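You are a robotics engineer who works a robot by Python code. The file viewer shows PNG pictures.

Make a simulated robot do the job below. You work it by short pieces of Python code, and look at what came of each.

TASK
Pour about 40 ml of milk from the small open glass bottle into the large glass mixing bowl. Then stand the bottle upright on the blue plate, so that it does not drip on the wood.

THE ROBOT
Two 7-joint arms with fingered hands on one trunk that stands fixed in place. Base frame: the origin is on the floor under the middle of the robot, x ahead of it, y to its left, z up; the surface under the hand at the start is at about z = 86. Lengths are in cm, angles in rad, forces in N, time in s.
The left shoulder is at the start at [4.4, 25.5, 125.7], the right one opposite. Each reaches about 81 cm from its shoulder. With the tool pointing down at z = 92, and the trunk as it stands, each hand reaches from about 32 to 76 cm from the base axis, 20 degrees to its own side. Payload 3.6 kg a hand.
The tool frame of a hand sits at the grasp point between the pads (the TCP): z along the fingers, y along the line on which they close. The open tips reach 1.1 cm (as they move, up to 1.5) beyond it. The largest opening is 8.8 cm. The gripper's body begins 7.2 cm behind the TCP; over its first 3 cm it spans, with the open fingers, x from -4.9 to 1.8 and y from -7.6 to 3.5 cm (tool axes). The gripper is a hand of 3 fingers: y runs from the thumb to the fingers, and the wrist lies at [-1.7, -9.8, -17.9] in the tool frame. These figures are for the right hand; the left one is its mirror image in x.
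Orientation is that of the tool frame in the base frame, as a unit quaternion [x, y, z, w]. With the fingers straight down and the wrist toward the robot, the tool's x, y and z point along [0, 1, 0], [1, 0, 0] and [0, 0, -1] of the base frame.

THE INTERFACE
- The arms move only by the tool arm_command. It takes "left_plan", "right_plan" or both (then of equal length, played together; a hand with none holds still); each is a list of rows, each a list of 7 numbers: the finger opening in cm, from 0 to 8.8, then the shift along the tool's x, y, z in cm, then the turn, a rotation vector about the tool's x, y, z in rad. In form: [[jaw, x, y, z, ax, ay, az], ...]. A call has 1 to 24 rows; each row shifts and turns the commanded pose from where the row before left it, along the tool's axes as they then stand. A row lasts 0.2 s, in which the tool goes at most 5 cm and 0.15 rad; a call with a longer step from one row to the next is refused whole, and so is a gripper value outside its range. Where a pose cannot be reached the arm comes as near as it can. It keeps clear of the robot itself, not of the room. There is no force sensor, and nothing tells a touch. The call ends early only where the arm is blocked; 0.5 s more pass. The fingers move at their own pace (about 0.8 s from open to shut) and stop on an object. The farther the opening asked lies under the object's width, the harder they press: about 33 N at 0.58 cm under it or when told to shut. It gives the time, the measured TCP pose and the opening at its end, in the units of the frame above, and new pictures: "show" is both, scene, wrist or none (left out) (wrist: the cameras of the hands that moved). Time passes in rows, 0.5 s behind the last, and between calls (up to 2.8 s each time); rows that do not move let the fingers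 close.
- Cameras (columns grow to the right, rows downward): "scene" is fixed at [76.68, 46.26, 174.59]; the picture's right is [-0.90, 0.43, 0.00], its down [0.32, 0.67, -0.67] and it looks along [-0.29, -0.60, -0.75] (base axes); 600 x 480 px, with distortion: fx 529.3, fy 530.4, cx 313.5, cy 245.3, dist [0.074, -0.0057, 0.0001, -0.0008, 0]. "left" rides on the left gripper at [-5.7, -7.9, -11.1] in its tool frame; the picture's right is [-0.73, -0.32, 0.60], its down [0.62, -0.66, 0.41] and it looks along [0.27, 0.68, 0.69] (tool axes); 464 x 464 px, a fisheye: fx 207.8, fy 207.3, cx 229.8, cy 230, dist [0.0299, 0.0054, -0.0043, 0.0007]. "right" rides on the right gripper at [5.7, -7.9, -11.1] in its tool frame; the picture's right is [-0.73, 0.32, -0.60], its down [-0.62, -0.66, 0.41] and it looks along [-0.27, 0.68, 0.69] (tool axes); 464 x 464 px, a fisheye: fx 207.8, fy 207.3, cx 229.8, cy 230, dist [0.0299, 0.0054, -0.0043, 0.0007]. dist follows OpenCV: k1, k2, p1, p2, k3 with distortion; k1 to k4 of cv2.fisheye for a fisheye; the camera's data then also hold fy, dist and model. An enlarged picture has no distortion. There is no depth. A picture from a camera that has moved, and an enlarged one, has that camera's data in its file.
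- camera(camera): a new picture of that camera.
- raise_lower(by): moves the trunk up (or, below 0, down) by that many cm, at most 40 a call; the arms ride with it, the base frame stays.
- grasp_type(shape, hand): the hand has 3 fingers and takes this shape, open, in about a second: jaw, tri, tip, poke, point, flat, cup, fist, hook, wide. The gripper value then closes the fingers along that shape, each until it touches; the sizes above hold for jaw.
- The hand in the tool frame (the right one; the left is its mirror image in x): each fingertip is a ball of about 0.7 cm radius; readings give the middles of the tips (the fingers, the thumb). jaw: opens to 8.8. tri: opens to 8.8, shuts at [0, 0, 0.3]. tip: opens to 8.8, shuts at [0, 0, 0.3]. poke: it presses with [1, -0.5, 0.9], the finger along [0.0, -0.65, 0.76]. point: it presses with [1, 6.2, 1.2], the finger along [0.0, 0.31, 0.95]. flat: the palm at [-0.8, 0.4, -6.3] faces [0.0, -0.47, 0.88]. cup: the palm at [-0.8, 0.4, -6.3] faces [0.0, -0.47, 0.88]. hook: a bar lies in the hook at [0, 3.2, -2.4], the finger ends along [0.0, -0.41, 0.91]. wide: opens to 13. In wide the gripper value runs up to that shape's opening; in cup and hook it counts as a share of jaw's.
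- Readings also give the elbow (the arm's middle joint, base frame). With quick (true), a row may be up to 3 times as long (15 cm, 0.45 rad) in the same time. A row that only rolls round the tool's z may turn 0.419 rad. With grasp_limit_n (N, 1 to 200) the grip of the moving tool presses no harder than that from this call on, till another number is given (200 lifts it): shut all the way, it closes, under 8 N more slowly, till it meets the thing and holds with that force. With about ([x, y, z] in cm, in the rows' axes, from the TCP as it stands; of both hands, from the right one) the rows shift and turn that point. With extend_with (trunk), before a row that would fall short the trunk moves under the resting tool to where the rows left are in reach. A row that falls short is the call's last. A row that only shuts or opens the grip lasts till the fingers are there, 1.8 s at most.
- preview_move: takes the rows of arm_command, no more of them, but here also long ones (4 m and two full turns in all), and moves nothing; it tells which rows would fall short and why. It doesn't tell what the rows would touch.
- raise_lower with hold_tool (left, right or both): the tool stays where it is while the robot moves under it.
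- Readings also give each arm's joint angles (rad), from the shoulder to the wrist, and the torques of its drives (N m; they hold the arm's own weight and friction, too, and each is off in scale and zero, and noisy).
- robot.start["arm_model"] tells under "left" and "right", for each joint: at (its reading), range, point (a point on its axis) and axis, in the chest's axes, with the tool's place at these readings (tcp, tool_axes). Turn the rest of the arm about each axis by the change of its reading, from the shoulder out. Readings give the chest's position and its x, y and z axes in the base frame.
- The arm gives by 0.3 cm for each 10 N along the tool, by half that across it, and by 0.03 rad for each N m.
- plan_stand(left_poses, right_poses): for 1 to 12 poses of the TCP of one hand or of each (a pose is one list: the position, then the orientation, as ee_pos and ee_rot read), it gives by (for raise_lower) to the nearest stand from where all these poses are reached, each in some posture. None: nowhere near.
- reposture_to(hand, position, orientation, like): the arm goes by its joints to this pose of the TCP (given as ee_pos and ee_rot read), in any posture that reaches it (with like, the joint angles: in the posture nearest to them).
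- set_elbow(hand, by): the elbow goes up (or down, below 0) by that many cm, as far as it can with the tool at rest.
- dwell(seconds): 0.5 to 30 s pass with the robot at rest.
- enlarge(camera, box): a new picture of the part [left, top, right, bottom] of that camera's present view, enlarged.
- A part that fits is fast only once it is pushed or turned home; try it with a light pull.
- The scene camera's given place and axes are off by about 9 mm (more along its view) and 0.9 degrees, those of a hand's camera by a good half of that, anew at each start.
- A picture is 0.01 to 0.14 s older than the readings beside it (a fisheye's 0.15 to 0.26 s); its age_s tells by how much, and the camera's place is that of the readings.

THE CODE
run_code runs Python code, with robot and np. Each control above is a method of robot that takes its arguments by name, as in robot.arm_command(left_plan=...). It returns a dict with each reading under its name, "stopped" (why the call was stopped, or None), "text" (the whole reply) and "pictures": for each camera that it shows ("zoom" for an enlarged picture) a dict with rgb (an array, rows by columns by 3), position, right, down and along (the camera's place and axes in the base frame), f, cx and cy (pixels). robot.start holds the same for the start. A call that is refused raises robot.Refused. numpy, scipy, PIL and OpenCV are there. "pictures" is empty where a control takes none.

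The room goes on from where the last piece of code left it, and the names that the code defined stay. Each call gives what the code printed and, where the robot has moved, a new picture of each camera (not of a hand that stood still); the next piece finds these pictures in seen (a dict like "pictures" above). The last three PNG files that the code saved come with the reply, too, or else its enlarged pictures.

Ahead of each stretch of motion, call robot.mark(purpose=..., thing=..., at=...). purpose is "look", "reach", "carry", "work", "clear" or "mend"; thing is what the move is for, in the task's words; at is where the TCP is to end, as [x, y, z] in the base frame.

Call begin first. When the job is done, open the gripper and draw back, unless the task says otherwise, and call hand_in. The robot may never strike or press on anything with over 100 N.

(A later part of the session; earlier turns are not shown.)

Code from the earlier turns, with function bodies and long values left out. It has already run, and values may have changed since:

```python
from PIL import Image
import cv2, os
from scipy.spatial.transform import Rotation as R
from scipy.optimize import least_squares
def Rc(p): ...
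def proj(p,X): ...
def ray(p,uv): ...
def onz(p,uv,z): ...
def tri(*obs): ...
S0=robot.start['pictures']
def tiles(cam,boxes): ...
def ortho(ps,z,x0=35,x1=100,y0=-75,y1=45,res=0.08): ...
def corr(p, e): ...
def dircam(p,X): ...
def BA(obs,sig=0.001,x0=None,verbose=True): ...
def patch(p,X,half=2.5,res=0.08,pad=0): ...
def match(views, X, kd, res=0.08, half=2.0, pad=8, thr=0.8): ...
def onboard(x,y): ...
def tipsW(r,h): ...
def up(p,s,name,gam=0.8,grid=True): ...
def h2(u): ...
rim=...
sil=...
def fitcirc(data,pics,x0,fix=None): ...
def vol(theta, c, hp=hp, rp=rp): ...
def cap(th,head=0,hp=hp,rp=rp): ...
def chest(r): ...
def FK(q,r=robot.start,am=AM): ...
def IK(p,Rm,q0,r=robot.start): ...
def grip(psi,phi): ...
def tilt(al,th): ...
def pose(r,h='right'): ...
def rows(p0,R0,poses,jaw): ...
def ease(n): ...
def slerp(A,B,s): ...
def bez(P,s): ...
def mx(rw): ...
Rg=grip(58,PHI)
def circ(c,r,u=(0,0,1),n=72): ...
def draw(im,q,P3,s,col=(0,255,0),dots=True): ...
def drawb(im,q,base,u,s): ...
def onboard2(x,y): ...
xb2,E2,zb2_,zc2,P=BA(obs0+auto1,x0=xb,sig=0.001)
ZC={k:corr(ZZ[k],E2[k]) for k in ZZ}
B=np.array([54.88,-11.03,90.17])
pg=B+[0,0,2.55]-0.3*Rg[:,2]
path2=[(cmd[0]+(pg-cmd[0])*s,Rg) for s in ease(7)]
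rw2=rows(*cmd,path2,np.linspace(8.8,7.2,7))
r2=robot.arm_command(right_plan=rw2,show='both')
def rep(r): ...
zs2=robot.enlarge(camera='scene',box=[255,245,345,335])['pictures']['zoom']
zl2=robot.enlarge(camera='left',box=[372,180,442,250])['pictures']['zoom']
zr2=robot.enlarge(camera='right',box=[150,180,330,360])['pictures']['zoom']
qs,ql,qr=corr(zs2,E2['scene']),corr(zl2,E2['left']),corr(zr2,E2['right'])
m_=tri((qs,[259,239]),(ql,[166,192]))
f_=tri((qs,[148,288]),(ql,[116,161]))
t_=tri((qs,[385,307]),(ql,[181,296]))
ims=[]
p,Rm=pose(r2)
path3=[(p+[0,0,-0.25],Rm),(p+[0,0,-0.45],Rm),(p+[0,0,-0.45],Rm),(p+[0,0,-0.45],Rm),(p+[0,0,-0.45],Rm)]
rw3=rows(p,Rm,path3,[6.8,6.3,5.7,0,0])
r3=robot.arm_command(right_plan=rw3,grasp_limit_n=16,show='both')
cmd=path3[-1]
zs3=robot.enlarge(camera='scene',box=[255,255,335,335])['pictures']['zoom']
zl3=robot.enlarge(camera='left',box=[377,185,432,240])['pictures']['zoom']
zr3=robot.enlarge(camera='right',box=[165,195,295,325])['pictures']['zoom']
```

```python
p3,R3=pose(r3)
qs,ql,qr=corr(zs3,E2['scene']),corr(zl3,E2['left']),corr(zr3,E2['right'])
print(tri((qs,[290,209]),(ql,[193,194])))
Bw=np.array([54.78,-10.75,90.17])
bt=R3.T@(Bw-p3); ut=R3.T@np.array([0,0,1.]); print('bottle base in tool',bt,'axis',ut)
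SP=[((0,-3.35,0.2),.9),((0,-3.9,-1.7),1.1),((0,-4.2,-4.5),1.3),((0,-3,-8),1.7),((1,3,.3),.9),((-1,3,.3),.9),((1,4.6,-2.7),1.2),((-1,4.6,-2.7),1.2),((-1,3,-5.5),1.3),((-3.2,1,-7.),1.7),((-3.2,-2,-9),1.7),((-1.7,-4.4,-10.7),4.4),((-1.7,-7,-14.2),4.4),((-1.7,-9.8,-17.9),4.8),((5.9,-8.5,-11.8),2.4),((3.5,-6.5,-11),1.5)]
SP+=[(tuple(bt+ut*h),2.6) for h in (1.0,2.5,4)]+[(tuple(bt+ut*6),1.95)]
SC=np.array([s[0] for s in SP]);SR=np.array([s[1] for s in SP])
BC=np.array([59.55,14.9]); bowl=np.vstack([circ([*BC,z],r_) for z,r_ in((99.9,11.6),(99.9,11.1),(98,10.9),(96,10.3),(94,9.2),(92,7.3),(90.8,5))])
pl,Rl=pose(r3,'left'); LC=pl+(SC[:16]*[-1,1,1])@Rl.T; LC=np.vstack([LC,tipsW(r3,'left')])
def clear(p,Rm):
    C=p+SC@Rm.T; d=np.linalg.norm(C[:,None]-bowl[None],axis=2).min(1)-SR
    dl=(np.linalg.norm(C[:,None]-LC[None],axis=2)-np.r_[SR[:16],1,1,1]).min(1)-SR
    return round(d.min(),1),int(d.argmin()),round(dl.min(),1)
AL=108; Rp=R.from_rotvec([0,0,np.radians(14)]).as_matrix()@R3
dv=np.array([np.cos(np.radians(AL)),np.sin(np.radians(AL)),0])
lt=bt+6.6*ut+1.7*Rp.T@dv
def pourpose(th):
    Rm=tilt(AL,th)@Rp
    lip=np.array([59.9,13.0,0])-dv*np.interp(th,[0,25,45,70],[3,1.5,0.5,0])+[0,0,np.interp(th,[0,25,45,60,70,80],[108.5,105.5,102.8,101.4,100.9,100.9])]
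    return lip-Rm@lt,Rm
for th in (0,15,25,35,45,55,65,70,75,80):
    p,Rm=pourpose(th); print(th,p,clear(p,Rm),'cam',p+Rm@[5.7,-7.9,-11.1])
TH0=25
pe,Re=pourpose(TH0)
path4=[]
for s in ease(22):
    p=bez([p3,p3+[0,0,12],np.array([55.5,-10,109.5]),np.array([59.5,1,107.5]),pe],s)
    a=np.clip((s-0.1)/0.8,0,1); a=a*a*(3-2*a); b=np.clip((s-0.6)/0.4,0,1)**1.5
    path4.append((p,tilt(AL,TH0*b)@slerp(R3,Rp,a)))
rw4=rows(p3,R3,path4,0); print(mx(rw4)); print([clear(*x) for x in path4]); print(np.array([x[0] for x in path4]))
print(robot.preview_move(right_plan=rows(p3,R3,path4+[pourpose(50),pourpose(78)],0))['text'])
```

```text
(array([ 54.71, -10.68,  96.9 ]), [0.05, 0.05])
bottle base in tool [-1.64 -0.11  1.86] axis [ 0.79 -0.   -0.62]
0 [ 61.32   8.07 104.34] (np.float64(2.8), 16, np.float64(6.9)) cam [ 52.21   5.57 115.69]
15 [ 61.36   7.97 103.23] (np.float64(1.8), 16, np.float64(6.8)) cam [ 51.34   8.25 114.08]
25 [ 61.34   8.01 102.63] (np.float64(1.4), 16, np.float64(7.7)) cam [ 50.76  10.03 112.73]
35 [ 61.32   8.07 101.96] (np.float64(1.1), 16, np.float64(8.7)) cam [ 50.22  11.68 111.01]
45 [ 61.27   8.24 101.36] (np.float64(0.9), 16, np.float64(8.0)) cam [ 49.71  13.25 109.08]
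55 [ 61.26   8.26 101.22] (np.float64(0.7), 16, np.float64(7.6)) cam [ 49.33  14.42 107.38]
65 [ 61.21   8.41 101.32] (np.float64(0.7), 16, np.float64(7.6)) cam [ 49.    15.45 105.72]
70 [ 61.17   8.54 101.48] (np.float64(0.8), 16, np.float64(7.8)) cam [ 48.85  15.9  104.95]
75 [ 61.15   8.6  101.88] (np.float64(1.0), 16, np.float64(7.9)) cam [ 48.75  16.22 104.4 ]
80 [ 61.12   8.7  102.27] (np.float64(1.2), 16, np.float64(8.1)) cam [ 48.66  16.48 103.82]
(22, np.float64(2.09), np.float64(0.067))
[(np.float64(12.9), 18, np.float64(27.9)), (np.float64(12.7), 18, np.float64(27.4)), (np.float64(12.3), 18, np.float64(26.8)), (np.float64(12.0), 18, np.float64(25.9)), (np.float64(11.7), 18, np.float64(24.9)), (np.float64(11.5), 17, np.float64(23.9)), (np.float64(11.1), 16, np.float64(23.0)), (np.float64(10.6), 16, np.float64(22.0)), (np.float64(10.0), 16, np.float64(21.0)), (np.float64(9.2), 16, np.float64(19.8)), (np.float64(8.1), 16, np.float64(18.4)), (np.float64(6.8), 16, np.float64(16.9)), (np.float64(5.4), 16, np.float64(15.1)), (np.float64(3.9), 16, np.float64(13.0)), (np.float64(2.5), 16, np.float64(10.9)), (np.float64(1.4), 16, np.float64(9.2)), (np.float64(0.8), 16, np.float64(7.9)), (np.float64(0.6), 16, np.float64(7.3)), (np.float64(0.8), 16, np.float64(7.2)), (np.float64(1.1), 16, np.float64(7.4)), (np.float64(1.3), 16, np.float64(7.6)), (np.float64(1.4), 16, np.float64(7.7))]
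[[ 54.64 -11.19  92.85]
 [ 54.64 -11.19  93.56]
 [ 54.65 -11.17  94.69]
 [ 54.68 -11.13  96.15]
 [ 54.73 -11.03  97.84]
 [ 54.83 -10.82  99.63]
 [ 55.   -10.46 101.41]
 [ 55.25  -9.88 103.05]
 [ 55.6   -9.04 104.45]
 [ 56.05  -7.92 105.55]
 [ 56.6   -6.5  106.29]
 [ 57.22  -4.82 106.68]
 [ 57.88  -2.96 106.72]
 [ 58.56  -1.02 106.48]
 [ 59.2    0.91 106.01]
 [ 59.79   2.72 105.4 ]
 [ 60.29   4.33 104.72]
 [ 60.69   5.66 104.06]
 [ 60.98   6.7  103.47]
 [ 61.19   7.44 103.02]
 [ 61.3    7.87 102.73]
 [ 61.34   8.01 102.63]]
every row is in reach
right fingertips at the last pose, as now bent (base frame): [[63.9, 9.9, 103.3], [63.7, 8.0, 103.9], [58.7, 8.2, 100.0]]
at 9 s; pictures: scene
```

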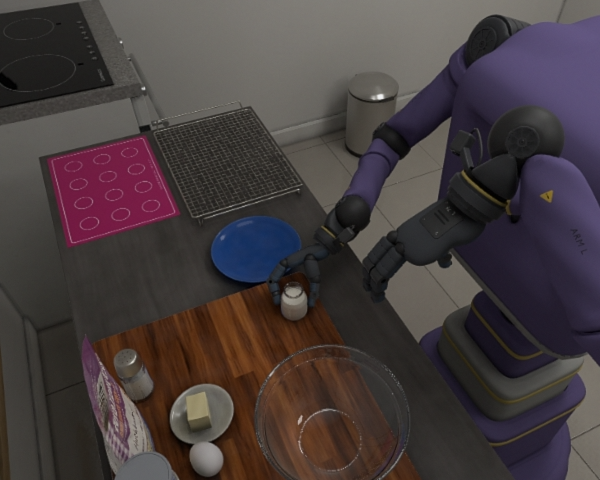

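```python
def pourpose(th):
    Rm=tilt(AL,th)@Rp
    lip=np.array([59.8,14.0,0])-dv*np.interp(th,[0,25,45,70],[3,1.5,0.5,0])+[0,0,np.interp(th,[0,25,45,60,70,80],[109,106.1,103.4,101.9,101.2,101.0])]
    return lip-Rm@lt,Rm
pe,Re=pourpose(TH0)
path4=[]
for s in ease(22):
    p=bez([p3,p3+[0,0,12],np.array([55.5,-10,110]),np.array([59.5,2,108.5]),pe],s)
    a=np.clip((s-0.1)/0.8,0,1); a=a*a*(3-2*a); b=np.clip((s-0.6)/0.4,0,1)**1.5
    path4.append((p,tilt(AL,TH0*b)@slerp(R3,Rp,a)))
rw4=rows(p3,R3,path4,0); print(mx(rw4),min(clear(*x)[0] for x in path4),[tuple(map(float,clear(*pourpose(t)))) for t in (35,45,55,65,75)])
pv=robot.preview_move(right_plan=rows(p3,R3,path4+[pourpose(50),pourpose(78)],0))['text']; print(pv)
if 'every row is in reach' in pv:
    robot.mark(purpose='carry',thing='small open glass bottle',at=[round(float(v),1) for v in pe])
    r4=robot.arm_command(right_plan=rw4,show='both'); cmd=path4[-1]; rep(r4)
    u=proj(corr(S0['scene'],E2['scene']),pe+[0,0,1])[0]; print(u)
    zs4=robot.enlarge(camera='scene',box=[int(u[0]-40),int(u[1]-35),int(u[0]+40),int(u[1]+35)])['pictures']['zoom']
    u=proj(corr(S0['left'],E2['left']),pe+[0,0,1])[0]; print(u)
    zl4=robot.enlarge(camera='left',box=[int(u[0]-35),int(u[1]-35),int(u[0]+35),int(u[1]+35)])['pictures']['zoom']
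    zr4=robot.enlarge(camera='right',box=[165,195,295,325])['pictures']['zoom']
```

```text
(22, np.float64(2.18), np.float64(0.067)) 1.7 [(2.1, 16.0, 7.6), (2.0, 16.0, 6.9), (1.8, 16.0, 6.7), (1.8, 16.0, 7.0), (1.9, 16.0, 7.5)]
every row is in reach
right fingertips at the last pose, as now bent (base frame): [[63.8, 10.9, 103.4], [63.7, 9.0, 104.1], [58.6, 9.2, 100.2]]
None 13.9 [61.34, 8.94, 103.32] [0.739, 0.606, 0.286, -0.067] w 4.09 [[0.98, 2.77, 0.31], [-0.92, 2.77, 0.3], [-0.18, -3.04, 0.15]] q [1.04, -0.016, -1.087, 1.346, 0.051, -1.157, 1.571] tau [18.3, -3.68, 6.76, 3.29, -0.71, 0.62, 0.08] elbow [30.98, -22.48, 109.34] chest [2.84, 0.01, 125.88]
err [ 0.1  -0.07  0.09] [ 0.2  -0.04  0.1 ]
[304.45 368.97]
[294.15 229.73]
at 14 s; pictures: scene, right, 066_zoom.png, 067_zoom.png, 068_zoom.png
```

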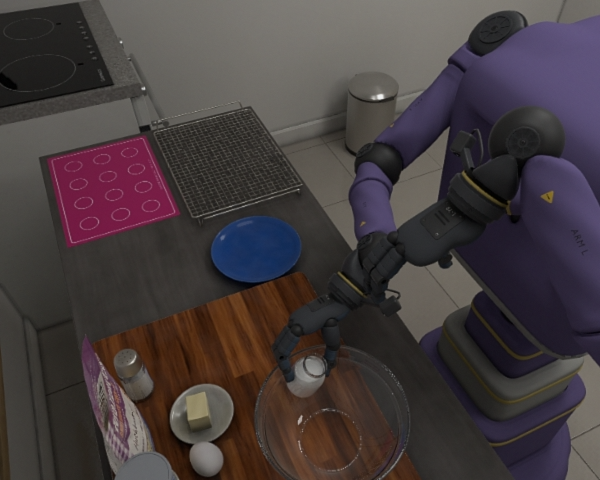

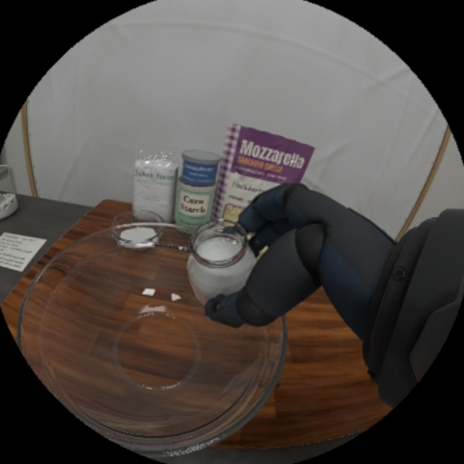

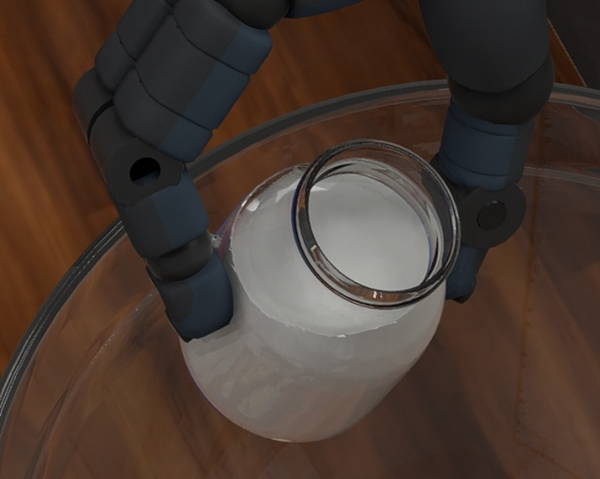

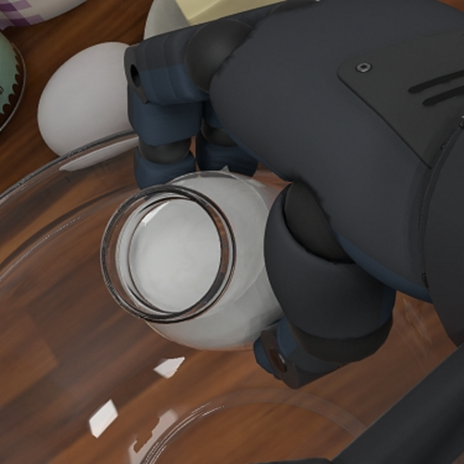

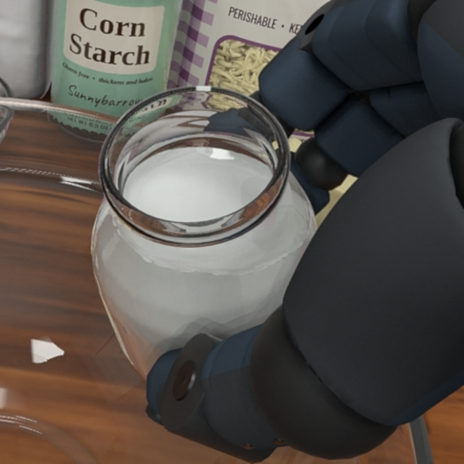

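```python
up(zs4,2,'a.png');up(zl4,2,'b.png');up(zr4,2,'c.png')
rr=robot.camera(camera='right'); print(rr.keys()); print(rr['text'])
```

```text
dict_keys(['stopped', 'text', 'taken', 'pictures'])
taken
at 15 s; pictures: a.png, b.png, c.png
```

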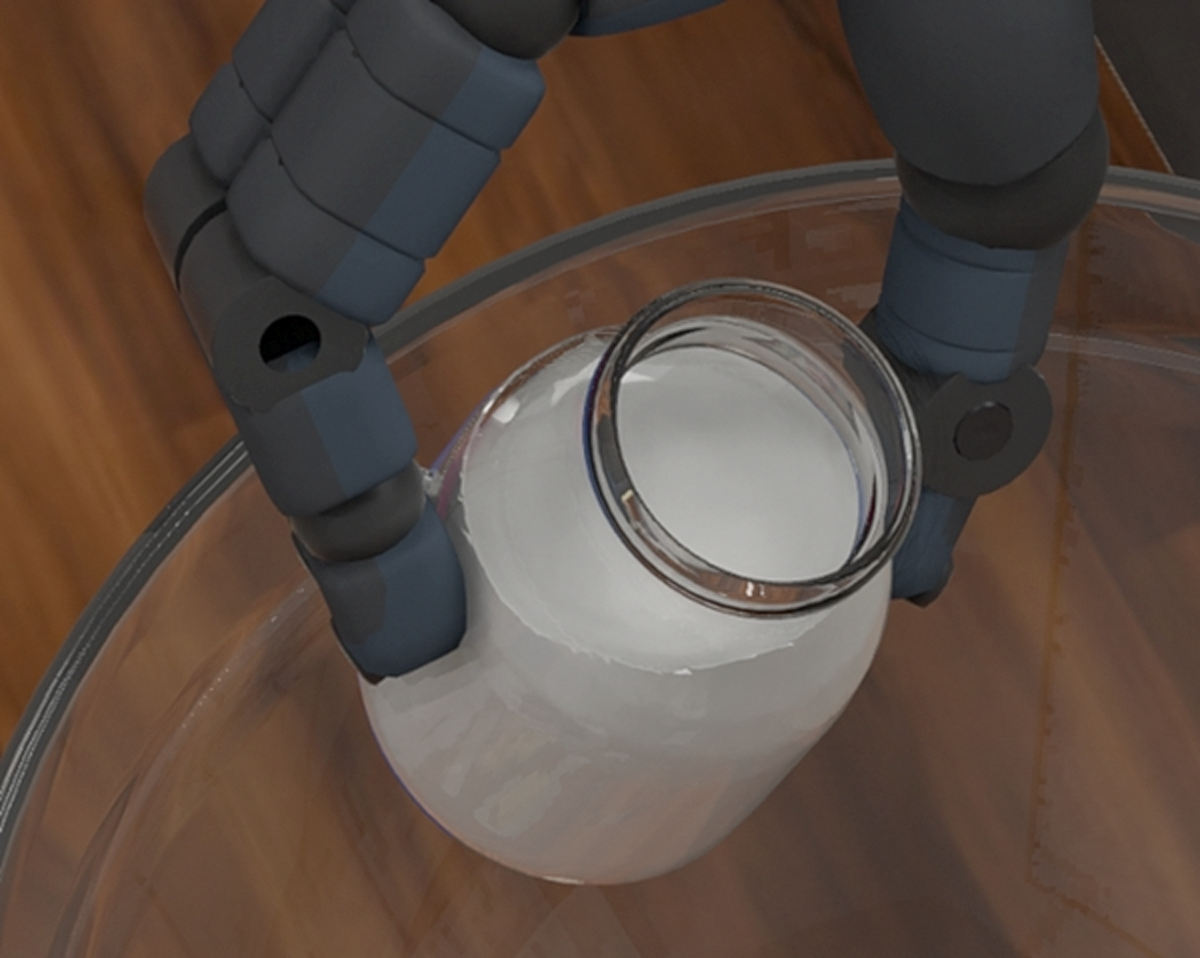

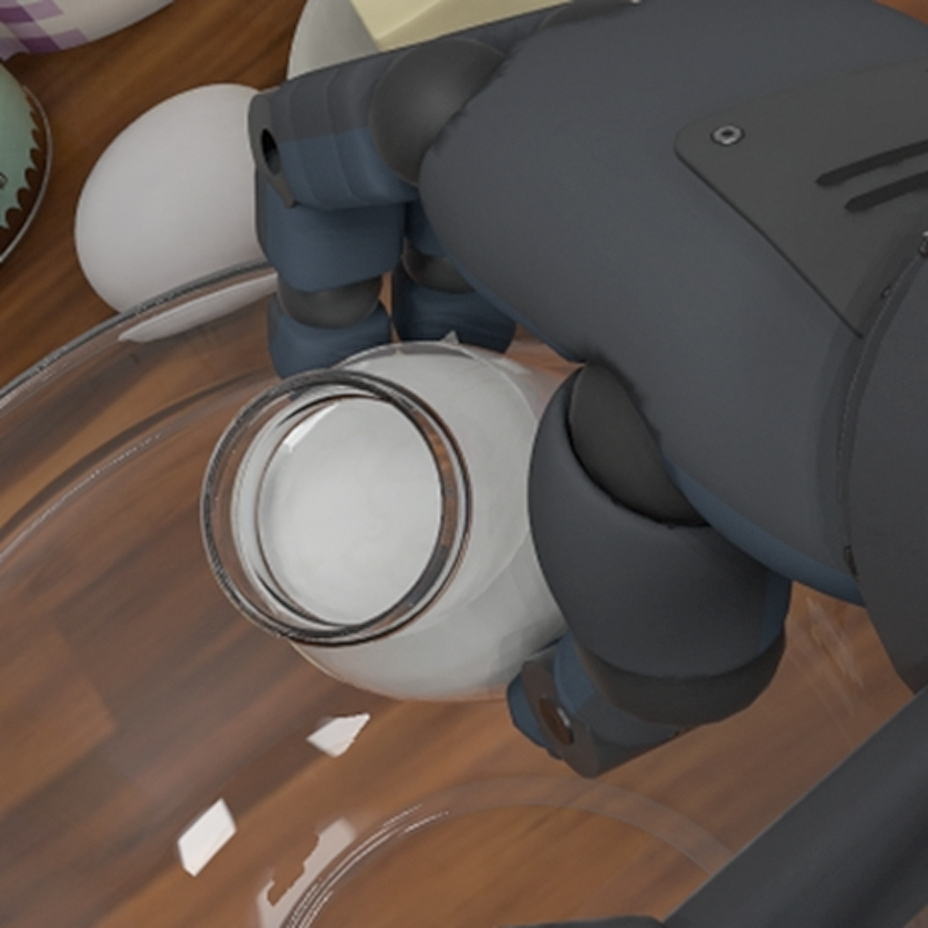

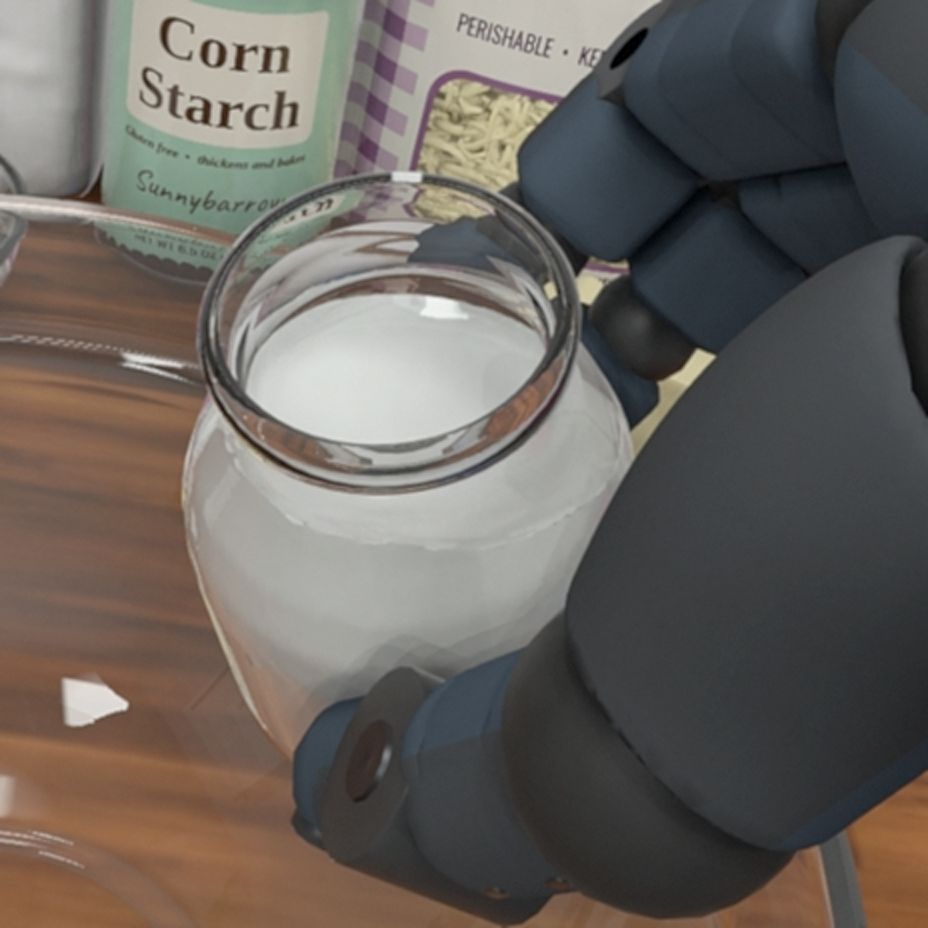

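```python
HO=np.array([0,0.05,0.2,0.4,0.6,0.9,3.6,3.9,4.1,4.3,4.5,4.7,4.9,5.1,5.3,5.6,6.2]); RO=np.array([1.9,2.12,2.35,2.47,2.53,2.55,2.55,2.52,2.48,2.42,2.32,2.2,2.08,1.97,1.87,1.75,1.72])
HR,RR,TR=6.5,1.76,0.115
def silres(q,uv,base,u):
    d=ray(q,uv); o=q['position']-base; h=np.linspace(0,6.2,125)
    t=(h[None]-o@u)/(d@u)[:,None]; X=o+d[:,None]*t[...,None]; rad=X-h[None,:,None]*u; rn=np.linalg.norm(rad,axis=2)
    g=rn-np.interp(h,HO,RO); i=g.argmin(1); k=np.arange(len(d)); n=rad[k,i]/rn[k,i][:,None]
    tg=np.cross(u,n); m=np.cross(tg,d); m/=np.linalg.norm(m,axis=1)[:,None]
    return g.min(1)*abs((m*n).sum(1))
def rimres(q,uv,base,u,h=None,r=None,tr=None):
    d=ray(q,uv); C=circ(base+(HR if h is None else h)*u,RR if r is None else r,u,360)-q['position']
    dist=np.linalg.norm(np.cross(d[:,None],C[None]),axis=2); i=dist.argmin(1)
    X=q['position']+d*(((base+(HR if h is None else h)*u-q['position'])@u)/(d@u))[:,None]
    sg=np.sign(np.linalg.norm(X-base-(HR if h is None else h)*u,axis=1)-(RR if r is None else r))
    return sg*dist.min(1)-(TR if tr is None else tr)
def fitb(D,base0,u0,off=0.15):
    u0=np.array(u0,float);a=np.cross(u0,[1,.1,0]);a/=np.linalg.norm(a);b=np.cross(u0,a)
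    def un(x): u=u0+x[3]*a+x[4]*b; return x[:3],u/np.linalg.norm(u)
    def f(x):
        base,u=un(x);res=[]
        for i,(q,rm,sl) in enumerate(D):
            o=x[5+3*i:8+3*i]
            if len(rm): res.append(rimres(q,h2(rm),base+o,u)/0.03)
            if len(sl): res.append(silres(q,h2(sl),base+o,u)/0.03)
            res.append(o/off)
        return np.concatenate(res)
    s=least_squares(f,np.r_[base0,0,0,np.zeros(3*len(D))],loss='soft_l1',diff_step=None,x_scale=0.1)
    sd=np.sqrt(np.diag(np.linalg.pinv(s.jac.T@s.jac)))
    base,u=un(s.x); print('base',base,'u',np.round(u*100,1),'tilt',round(np.degrees(np.arccos(u[2])),1),'az',round(np.degrees(np.arctan2(u[1],u[0])),1),'sd deg',np.degrees(sd[3:5]),'rms',round(np.sqrt(np.mean(s.fun**2)),2),'off',s.x[5:]); return base,u
print('start'); fitb([(ZC[k],rim[k],sil[k]) for k in ZC],B,[0,0,1])
D4=[(corr(zs4,E2['scene']),[(740,278),(660,297),(605,355),(582,430),(600,505),(660,578),(770,618),(860,590),(910,530),(922,470),(895,375),(830,305)],[(612,327),(560,342),(500,385),(460,428),(362,690),(385,760),(440,826),(510,869),(590,885),(670,872),(740,820),(800,758),(850,698),(880,640),(891,585)]),
(corr(zl4,E2['left']),[(330,368),(260,398),(215,455),(200,510),(215,575),(265,630),(330,646),(400,625),(450,570),(472,500),(450,430),(400,385)],[(350,356),(420,340),(480,346),(530,364),(292,645),(340,682),(400,698),(460,701),(500,698)]),
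(corr(zr4,E2['right']),[(400,171),(300,198),(225,260),(197,335),(215,405),(280,468),(380,494),(470,475),(545,415),(581,320),(560,245),(490,188)],[(208,395),(188,450),(181,500),(192,570),(220,650),(255,720),(285,757),(585,345),(618,395),(634,450)])]
p4,R4=pose(r4)
b4,u4=fitb(D4,p4+R4@bt,R4@ut)
print('in tool: base',R4.T@(b4-p4),'axis',R4.T@u4,'was',bt,ut,'turn',np.degrees(np.arccos(ut@R4.T@u4)))
for d in D4: fitb([d],b4,u4)
def tipsrel(r,b,u):
    T=tipsW(r,'right')-b; h=T@u; rad=T-np.outer(h,u); rn=np.linalg.norm(rad,axis=1); n=rad/rn[:,None]; print('h',h,'r',rn,'angles',[round(np.degrees(np.arctan2(np.cross(n[2],x)@u,n[2]@x))%360) for x in n[:2]])
tipsrel(r3,Bw,np.array([0,0,1.])); tipsrel(r4,b4,u4)
```

```text
start
base [ 54.89 -10.9   90.13] u [  0.5   0.1 100. ] tilt 0.3 az 16.4 sd deg [0.18 0.17] rms 1.06 off [-0.06  0.   -0.08  0.03 -0.03 -0.09  0.04  0.    0.06 -0.01  0.03  0.12]
base [ 62.15   8.95 100.3 ] u [-26.4  22.3  93.8] tilt 20.2 az 139.8 sd deg [0.21 0.25] rms 0.97 off [-0.33 -0.12 -0.04  0.01  0.08 -0.12  0.21  0.03  0.26]
in tool: base [-1.44  0.01  2.78] axis [ 0.64 -0.07 -0.77] was [-1.64 -0.11  1.86] [ 0.79 -0.   -0.62] turn 12.719213756718341
base [61.77  8.64 99.91] u [-27.   22.3  93.7] tilt 20.5 az 140.5 sd deg [0.29 0.35] rms 0.8 off [-0.  0.  0.]
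base [ 62.21   9.04 100.08] u [-26.1  22.1  94. ] tilt 20.0 az 139.7 sd deg [0.48 0.69] rms 0.83 off [-0.   -0.    0.01]
base [ 62.38   8.99 100.54] u [-26.5  21.9  93.9] tilt 20.1 az 140.3 sd deg [0.46 0.58] rms 0.93 off [-0.  0. -0.]
h [3.03 1.45 2.26] r [3.1  3.24 3.25] angles [183, 161]
h [3.24 2.04 3.04] r [3.02 3.15 2.92] angles [171, 144]
at 15 s; pictures: none, as the robot has not moved
```

```python
rd=robot.dwell(seconds=1.0); rep(rd)
zr5=robot.enlarge(camera='right',box=[165,195,295,325])['pictures']['zoom']
a=cv2.cvtColor(zr4['rgb'],cv2.COLOR_RGB2GRAY);b=cv2.cvtColor(zr5['rgb'],cv2.COLOR_RGB2GRAY)
Image.fromarray(cv2.resize(np.dstack([a,b,b]),None,fx=2,fy=2)).save('a.png')
```

```text
None 15.8 [61.33, 8.95, 103.33] [0.739, 0.606, 0.286, -0.067] w 4.09 [[0.98, 2.77, 0.31], [-0.92, 2.77, 0.3], [-0.18, -3.04, 0.15]] q [1.04, -0.016, -1.087, 1.346, 0.051, -1.157, 1.571] tau [18.37, -4.0, 6.42, 3.06, -0.74, 0.55, 0.16] elbow [30.98, -22.48, 109.34] chest [2.84, 0.02, 125.88]
err [ 0.09 -0.06  0.1 ] [ 0.2  -0.04  0.1 ]
at 16 s; pictures: scene, a.png
```

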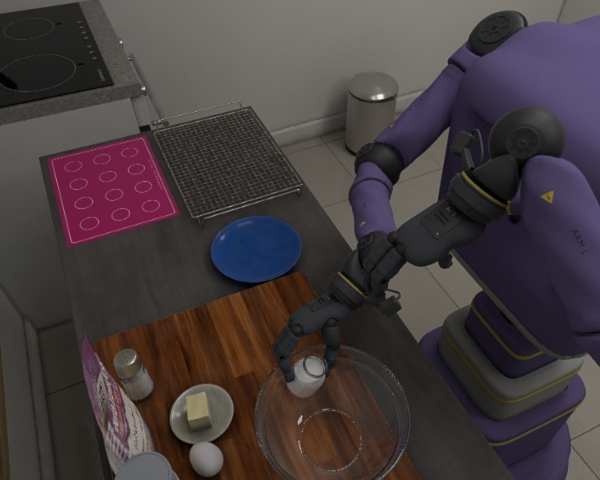

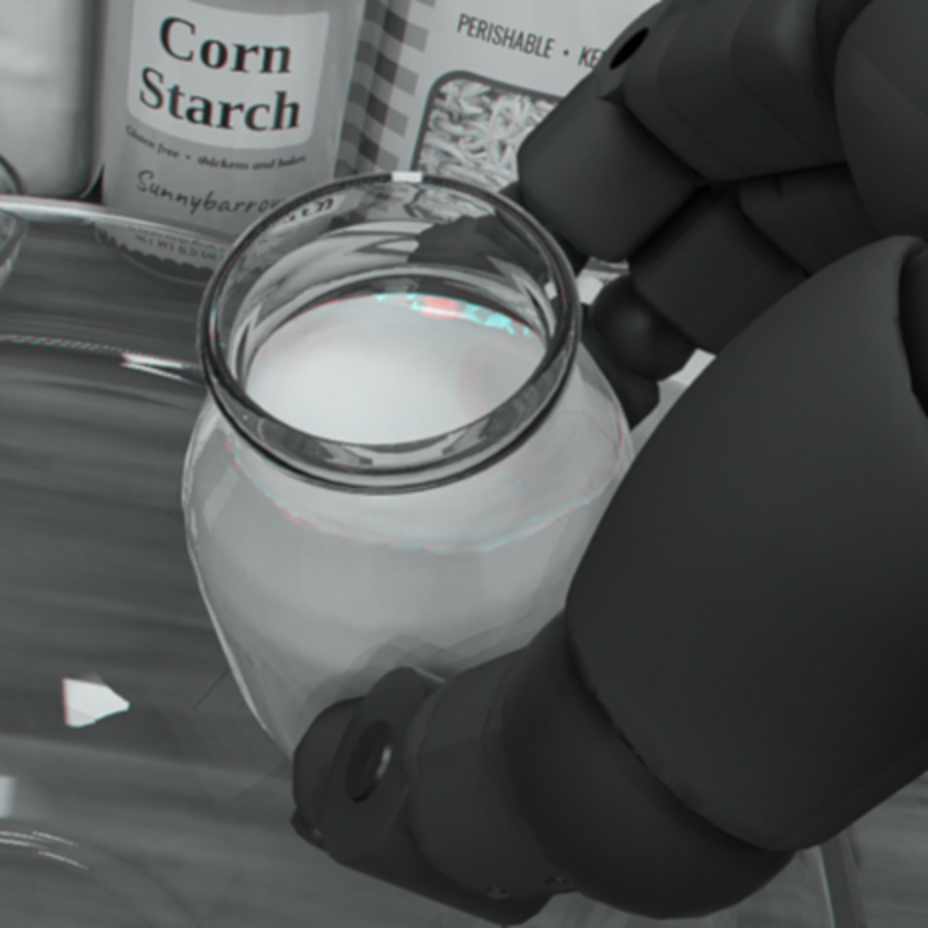

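```python
p4,R4=pose(rd)
bt=R4.T@(b4-p4); ut=R4.T@u4
def setbottle():
    global SC,SR
    S=SP[:16]+[(tuple(x),0.3) for h,r_ in((0.3,2.2),(1.5,2.3),(3.6,2.3),(6.4,1.6)) for x in circ(bt+ut*h,r_,ut,16)]
    SC=np.array([s[0] for s in S]);SR=np.array([s[1] for s in S])
setbottle()
def align(a,b):
    c=np.cross(a,b); n=np.linalg.norm(c); return np.eye(3) if n<1e-9 else R.from_rotvec(c/n*np.arctan2(n,a@b)).as_matrix()
Rup=align(u4,np.array([0,0,1.]))@R4   # hand with bottle upright
print('upright hand z',Rup[:,2],np.degrees(np.arctan2(Rup[1,2],Rup[0,2])))
def lipof(p,Rm):
    u=Rm@ut; d=np.array([0,0,-1.])+u*u[2]; d/=np.linalg.norm(d); return p+Rm@bt+6.6*u+1.7*d
print('lip now',lipof(p4,R4))
TH4=np.degrees(np.arccos(u4[2])); AZ4=np.degrees(np.arctan2(u4[1],u4[0])); L4=lipof(p4,R4)
def pourpose2(th,az1=116,lz=102.0):
    s=np.clip((th-TH4)/(50-TH4),0,1); s=1-(1-s)**2
    Rm=tilt(AZ4+(az1-AZ4)*s,th)@Rup
    w=np.clip((th-TH4)/(70-TH4),0,1.3); 
    lip=L4+(np.array([59.8,14.2,0])-L4*[1,1,0])*min(1,1-(1-min(w,1))**1.5)*[1,1,0]; lip[2]=L4[2]+(lz-L4[2])*(1-(1-min(w,1))**1.3)
    return lip-(lipof(np.zeros(3),Rm)),Rm
for az1 in (110,118):
  for th in (TH4,30,40,50,60,66,70,76):
    p,Rm=pourpose2(th,az1); print(az1,round(th),p,tuple(map(float,clear(p,Rm))),'cam',p+Rm@[5.7,-7.9,-11.1],'lip',lipof(p,Rm))
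  print(robot.preview_move(right_plan=rows(p4,R4,[pourpose2(t,az1) for t in (30,40,50,60,70,78)],0))['text'])
```

```text
upright hand z [ 0.12  0.63 -0.77] 78.81160668007333
lip now [ 59.19  11.45 105.9 ]
110 20 [ 61.33   8.95 103.33] (2.6, 21.0, 6.9) cam [ 50.74  10.91 113.43] lip [ 59.19  11.45 105.9 ]
110 30 [ 61.11   8.88 103.02] (2.4, 21.0, 6.3) cam [ 50.39  13.12 112.24] lip [ 59.36  12.22 104.94]
110 40 [ 60.88   9.07 102.82] (2.5, 20.0, 4.0) cam [ 50.37  15.4  111.04] lip [ 59.51  12.91 104.02]
110 50 [ 60.88   9.45 102.73] (2.8, 19.0, 3.4) cam [ 50.29  17.29 109.41] lip [ 59.64  13.5  103.19]
110 60 [ 60.98   9.89 102.76] (3.2, 19.0, 4.4) cam [ 50.06  18.66 107.44] lip [ 59.74  13.95 102.48]
110 66 [ 61.    10.12 102.86] (3.4, 18.0, 5.4) cam [ 49.94  19.29 106.26] lip [ 59.79  14.14 102.15]
110 70 [ 61.    10.24 103.01] (3.4, 14.0, 6.1) cam [ 49.86  19.61 105.53] lip [ 59.8  14.2 102. ]
110 76 [ 60.95  10.36 103.43] (2.4, 14.0, 7.1) cam [ 49.75  19.91 104.63] lip [ 59.8  14.2 102. ]
right hand would fall short: row 6 (row 6: joint 2 at its end (1 is at the shoulder); short by 0.6 cm and 0.157 rad; the last pose is in reach with the trunk moved by -35.0 cm; with extend_with the robot looks for a place from which the rows are in reach)
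right fingertips at the last pose, as now bent (base frame): [[63.6, 11.5, 104.4], [63.2, 9.8, 105.3], [58.5, 9.9, 101.8]]
118 20 [ 61.33   8.95 103.33] (2.6, 21.0, 6.9) cam [ 50.74  10.91 113.43] lip [ 59.19  11.45 105.9 ]
118 30 [ 61.31   9.02 103.  ] (2.4, 21.0, 7.0) cam [ 50.26  12.95 111.98] lip [ 59.36  12.22 104.94]
118 40 [ 61.27   9.26 102.79] (2.5, 21.0, 5.4) cam [ 50.02  14.99 110.46] lip [ 59.51  12.91 104.02]
118 50 [ 61.34   9.64 102.7 ] (2.8, 20.0, 5.2) cam [ 49.77  16.65 108.63] lip [ 59.64  13.5  103.19]
118 60 [ 61.45  10.08 102.73] (3.2, 19.0, 6.4) cam [ 49.48  17.84 106.55] lip [ 59.74  13.95 102.48]
118 66 [ 61.47  10.3  102.83] (3.2, 14.0, 7.3) cam [ 49.34  18.36 105.32] lip [ 59.79  14.14 102.15]
118 70 [ 61.45  10.42 102.97] (2.4, 14.0, 8.0) cam [ 49.26  18.6  104.57] lip [ 59.8  14.2 102. ]
118 76 [ 61.39  10.53 103.4 ] (1.4, 14.0, 8.9) cam [ 49.16  18.79 103.63] lip [ 59.8  14.2 102. ]
every row is in reach
right fingertips at the last pose, as now bent (base frame): [[63.7, 11.9, 104.8], [63.4, 10.0, 105.5], [59.2, 9.9, 101.4]]
at 16 s; pictures: scene
```

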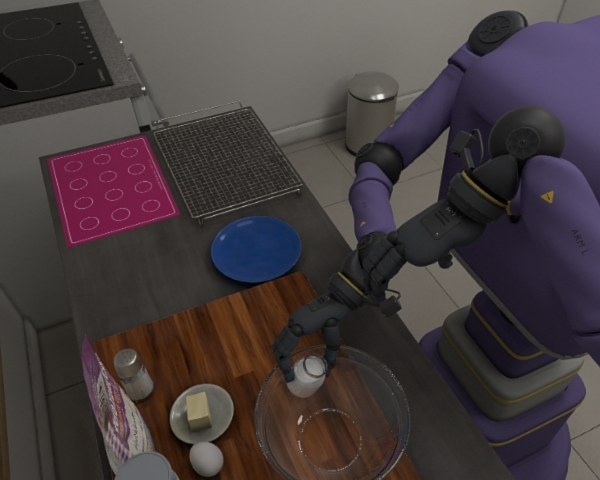

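```python
def PP(th):
    p,Rm=pourpose2(th,120,102.3); return p+np.array([-0.2,-0.6,0])*np.clip((th-TH4)/40,0,1),Rm
ths=[21.5,24.5,28.5,32.5,36.5,40,43,45.7,48.2,50.5,52.7,54.8,56.8,58.7,60.5,62.1,63.5,64.7,65.5,66,66,66]
path5=[PP(t) for t in ths]; rw5=rows(p4,R4,path5,0); print(mx(rw5),min(clear(*x)[0] for x in path5),min(clear(*x)[2] for x in path5),clear(*PP(72)),clear(*PP(76)))
pv=robot.preview_move(right_plan=rows(p4,R4,path5[:21]+[PP(70),PP(74),PP(78)],0))['text']; print(pv)
def look(r,tag):
    p,Rm=pose(r); c=p+Rm@(bt+3.3*ut); out={}
    u=proj(corr(S0['scene'],E2['scene']),c)[0]
    out['s']=robot.enlarge(camera='scene',box=[int(u[0]-36),int(u[1]-30),int(u[0]+36),int(u[1]+30)])['pictures']['zoom']
    out['r']=robot.enlarge(camera='right',box=[165,195,295,325])['pictures']['zoom']
    out['b']=robot.enlarge(camera='scene',box=[270,370,400,474])['pictures']['zoom']
    up(out['s'],2,'a.png');up(out['r'],2,'b.png');up(out['b'],2,'c.png'); return out
if 'every row is in reach' in pv:
    robot.mark(purpose='work',thing='pour milk into the large glass mixing bowl',at=[round(float(v),1) for v in path5[-1][0]])
    r5=robot.arm_command(right_plan=rw5,show='both'); cmd=path5[-1]; rep(r5)
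    K5=look(r5,5)
```

```text
(22, np.float64(0.1), np.float64(0.077)) 2.4 5.5 (np.float64(2.1), 14, np.float64(8.5)) (np.float64(1.4), 14, np.float64(9.1))
every row is in reach
right fingertips at the last pose, as now bent (base frame): [[63.6, 11.4, 105.2], [63.3, 9.5, 105.9], [59.2, 9.4, 101.7]]
None 20.2 [61.4, 9.85, 103.04] [0.677, 0.646, 0.153, 0.317] w 4.11 [[0.98, 2.77, 0.31], [-0.92, 2.77, 0.3], [-0.18, -3.04, 0.15]] q [1.297, -0.255, -1.623, 1.03, -0.089, -1.456, 1.48] tau [18.52, -3.4, 6.66, 1.04, -1.08, 0.06, 0.21] elbow [32.1, -14.98, 115.7] chest [2.93, 0.09, 125.79]
err [ 0.02  0.09 -0.07] [-0.28  0.01 -0.23]
at 20 s; pictures: scene, right, a.png, b.png, c.png
```

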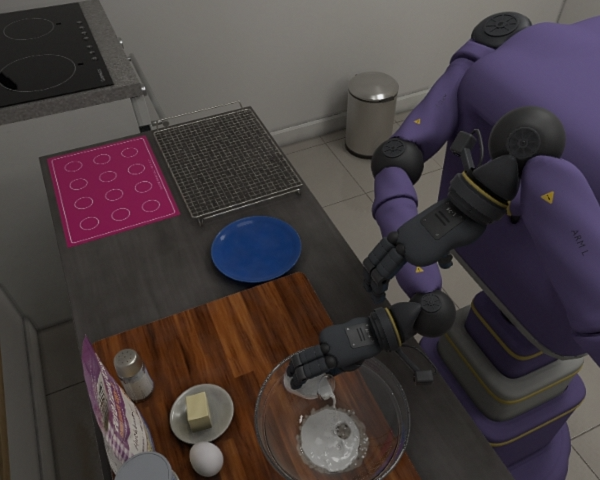

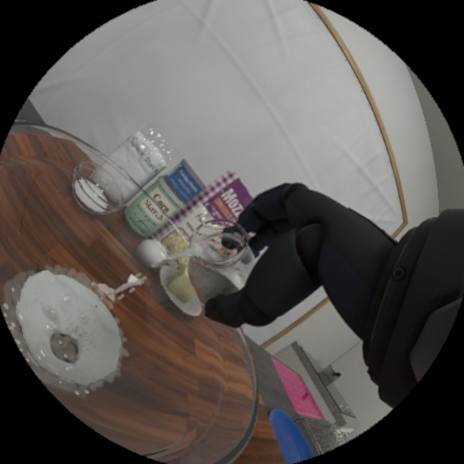

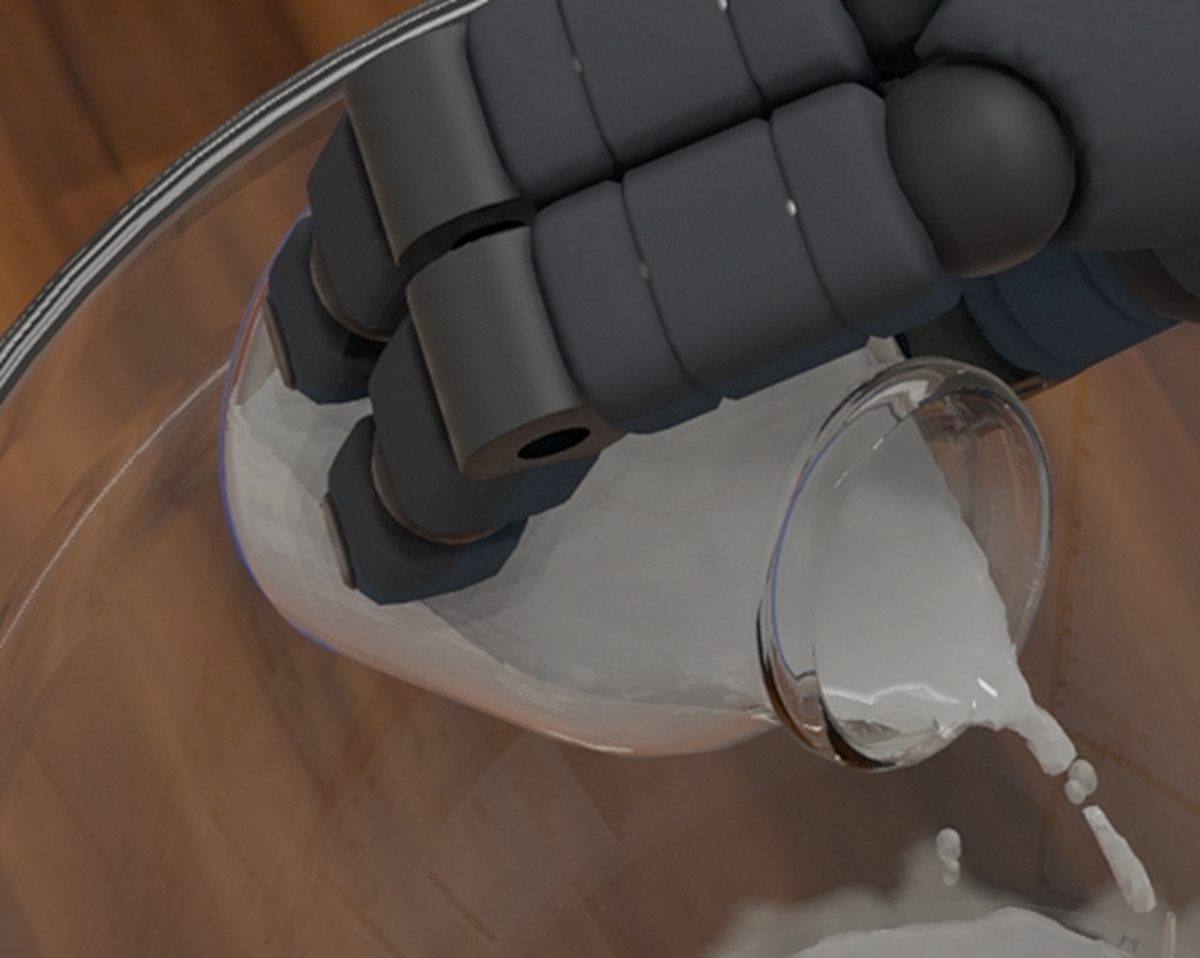

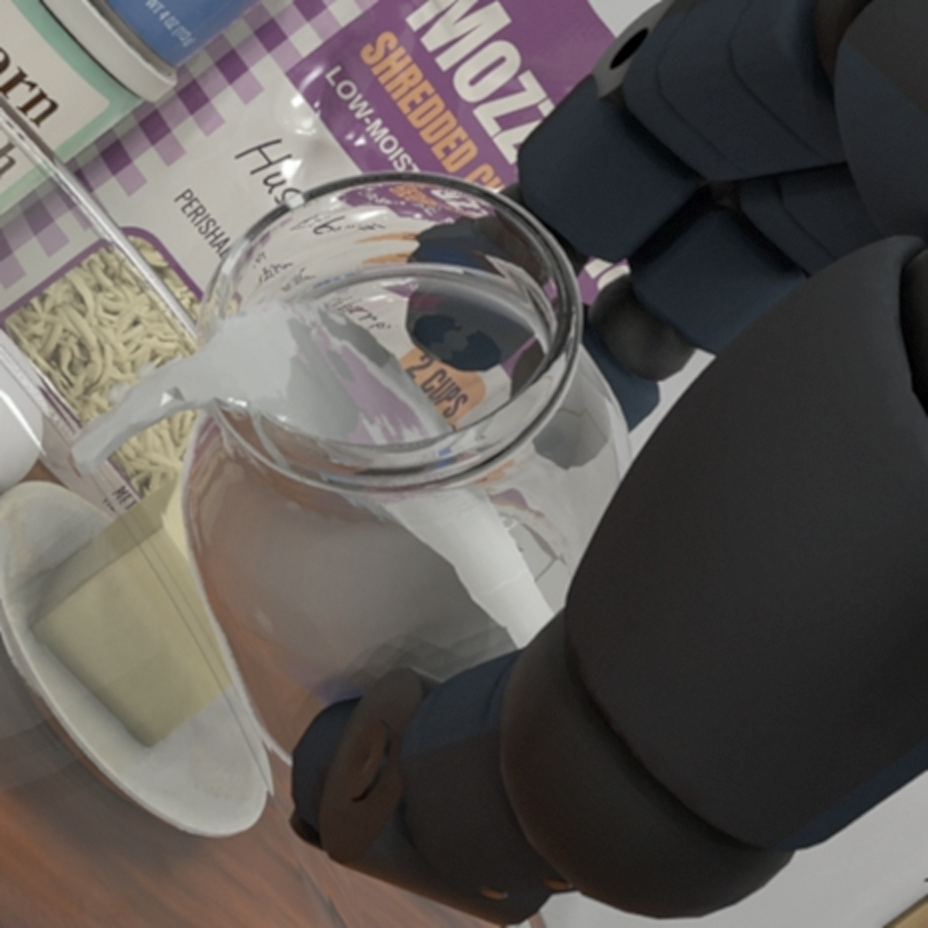

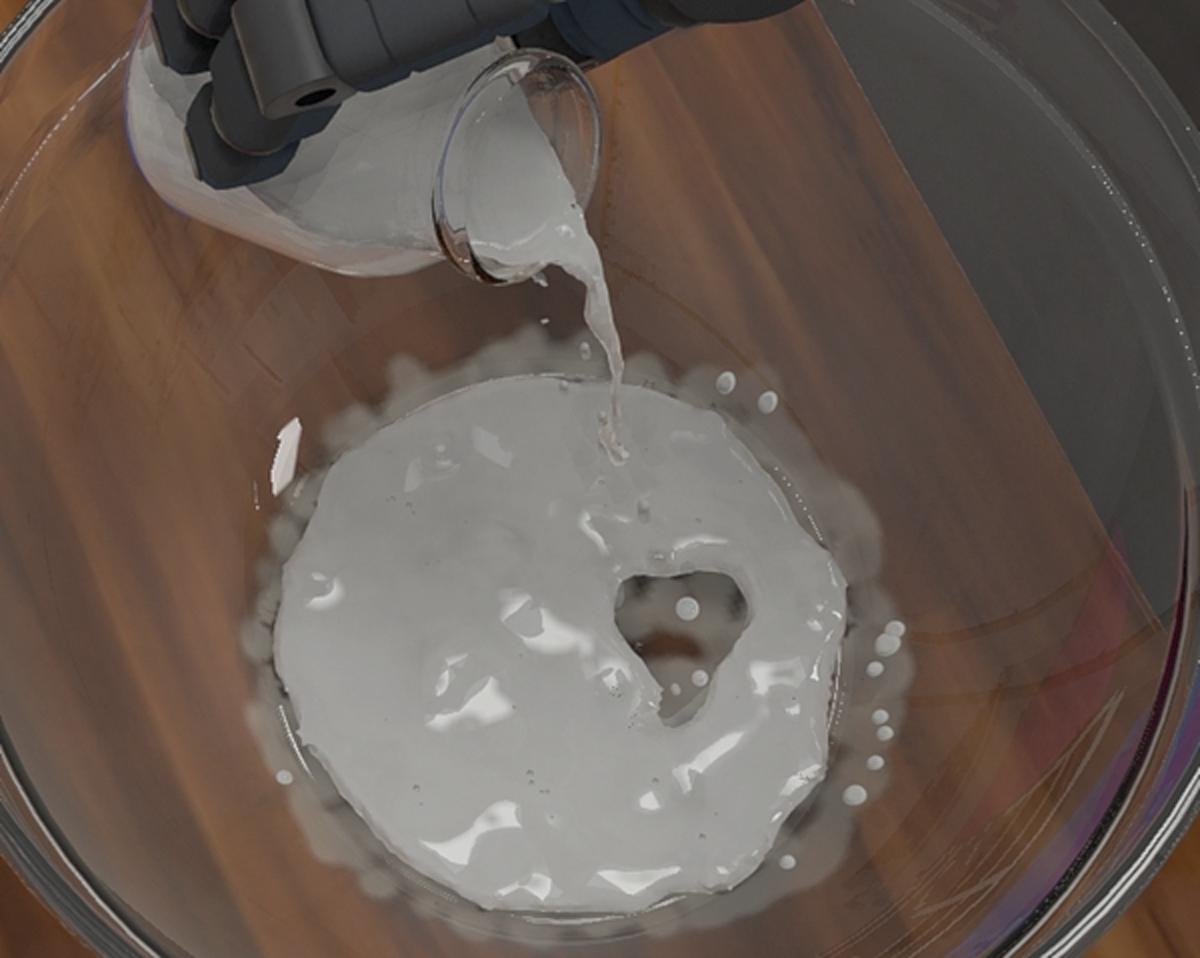

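```python
K6=look(r5,6)
p5,R5=pose(r5); print('tilt',np.degrees(np.arccos((R5@ut)[2])),'lip',lipof(p5,R5))
```

```text
tilt 66.2371353196162 lip [ 59.63  13.64 102.35]
at 23 s; pictures: a.png, b.png, c.png
```

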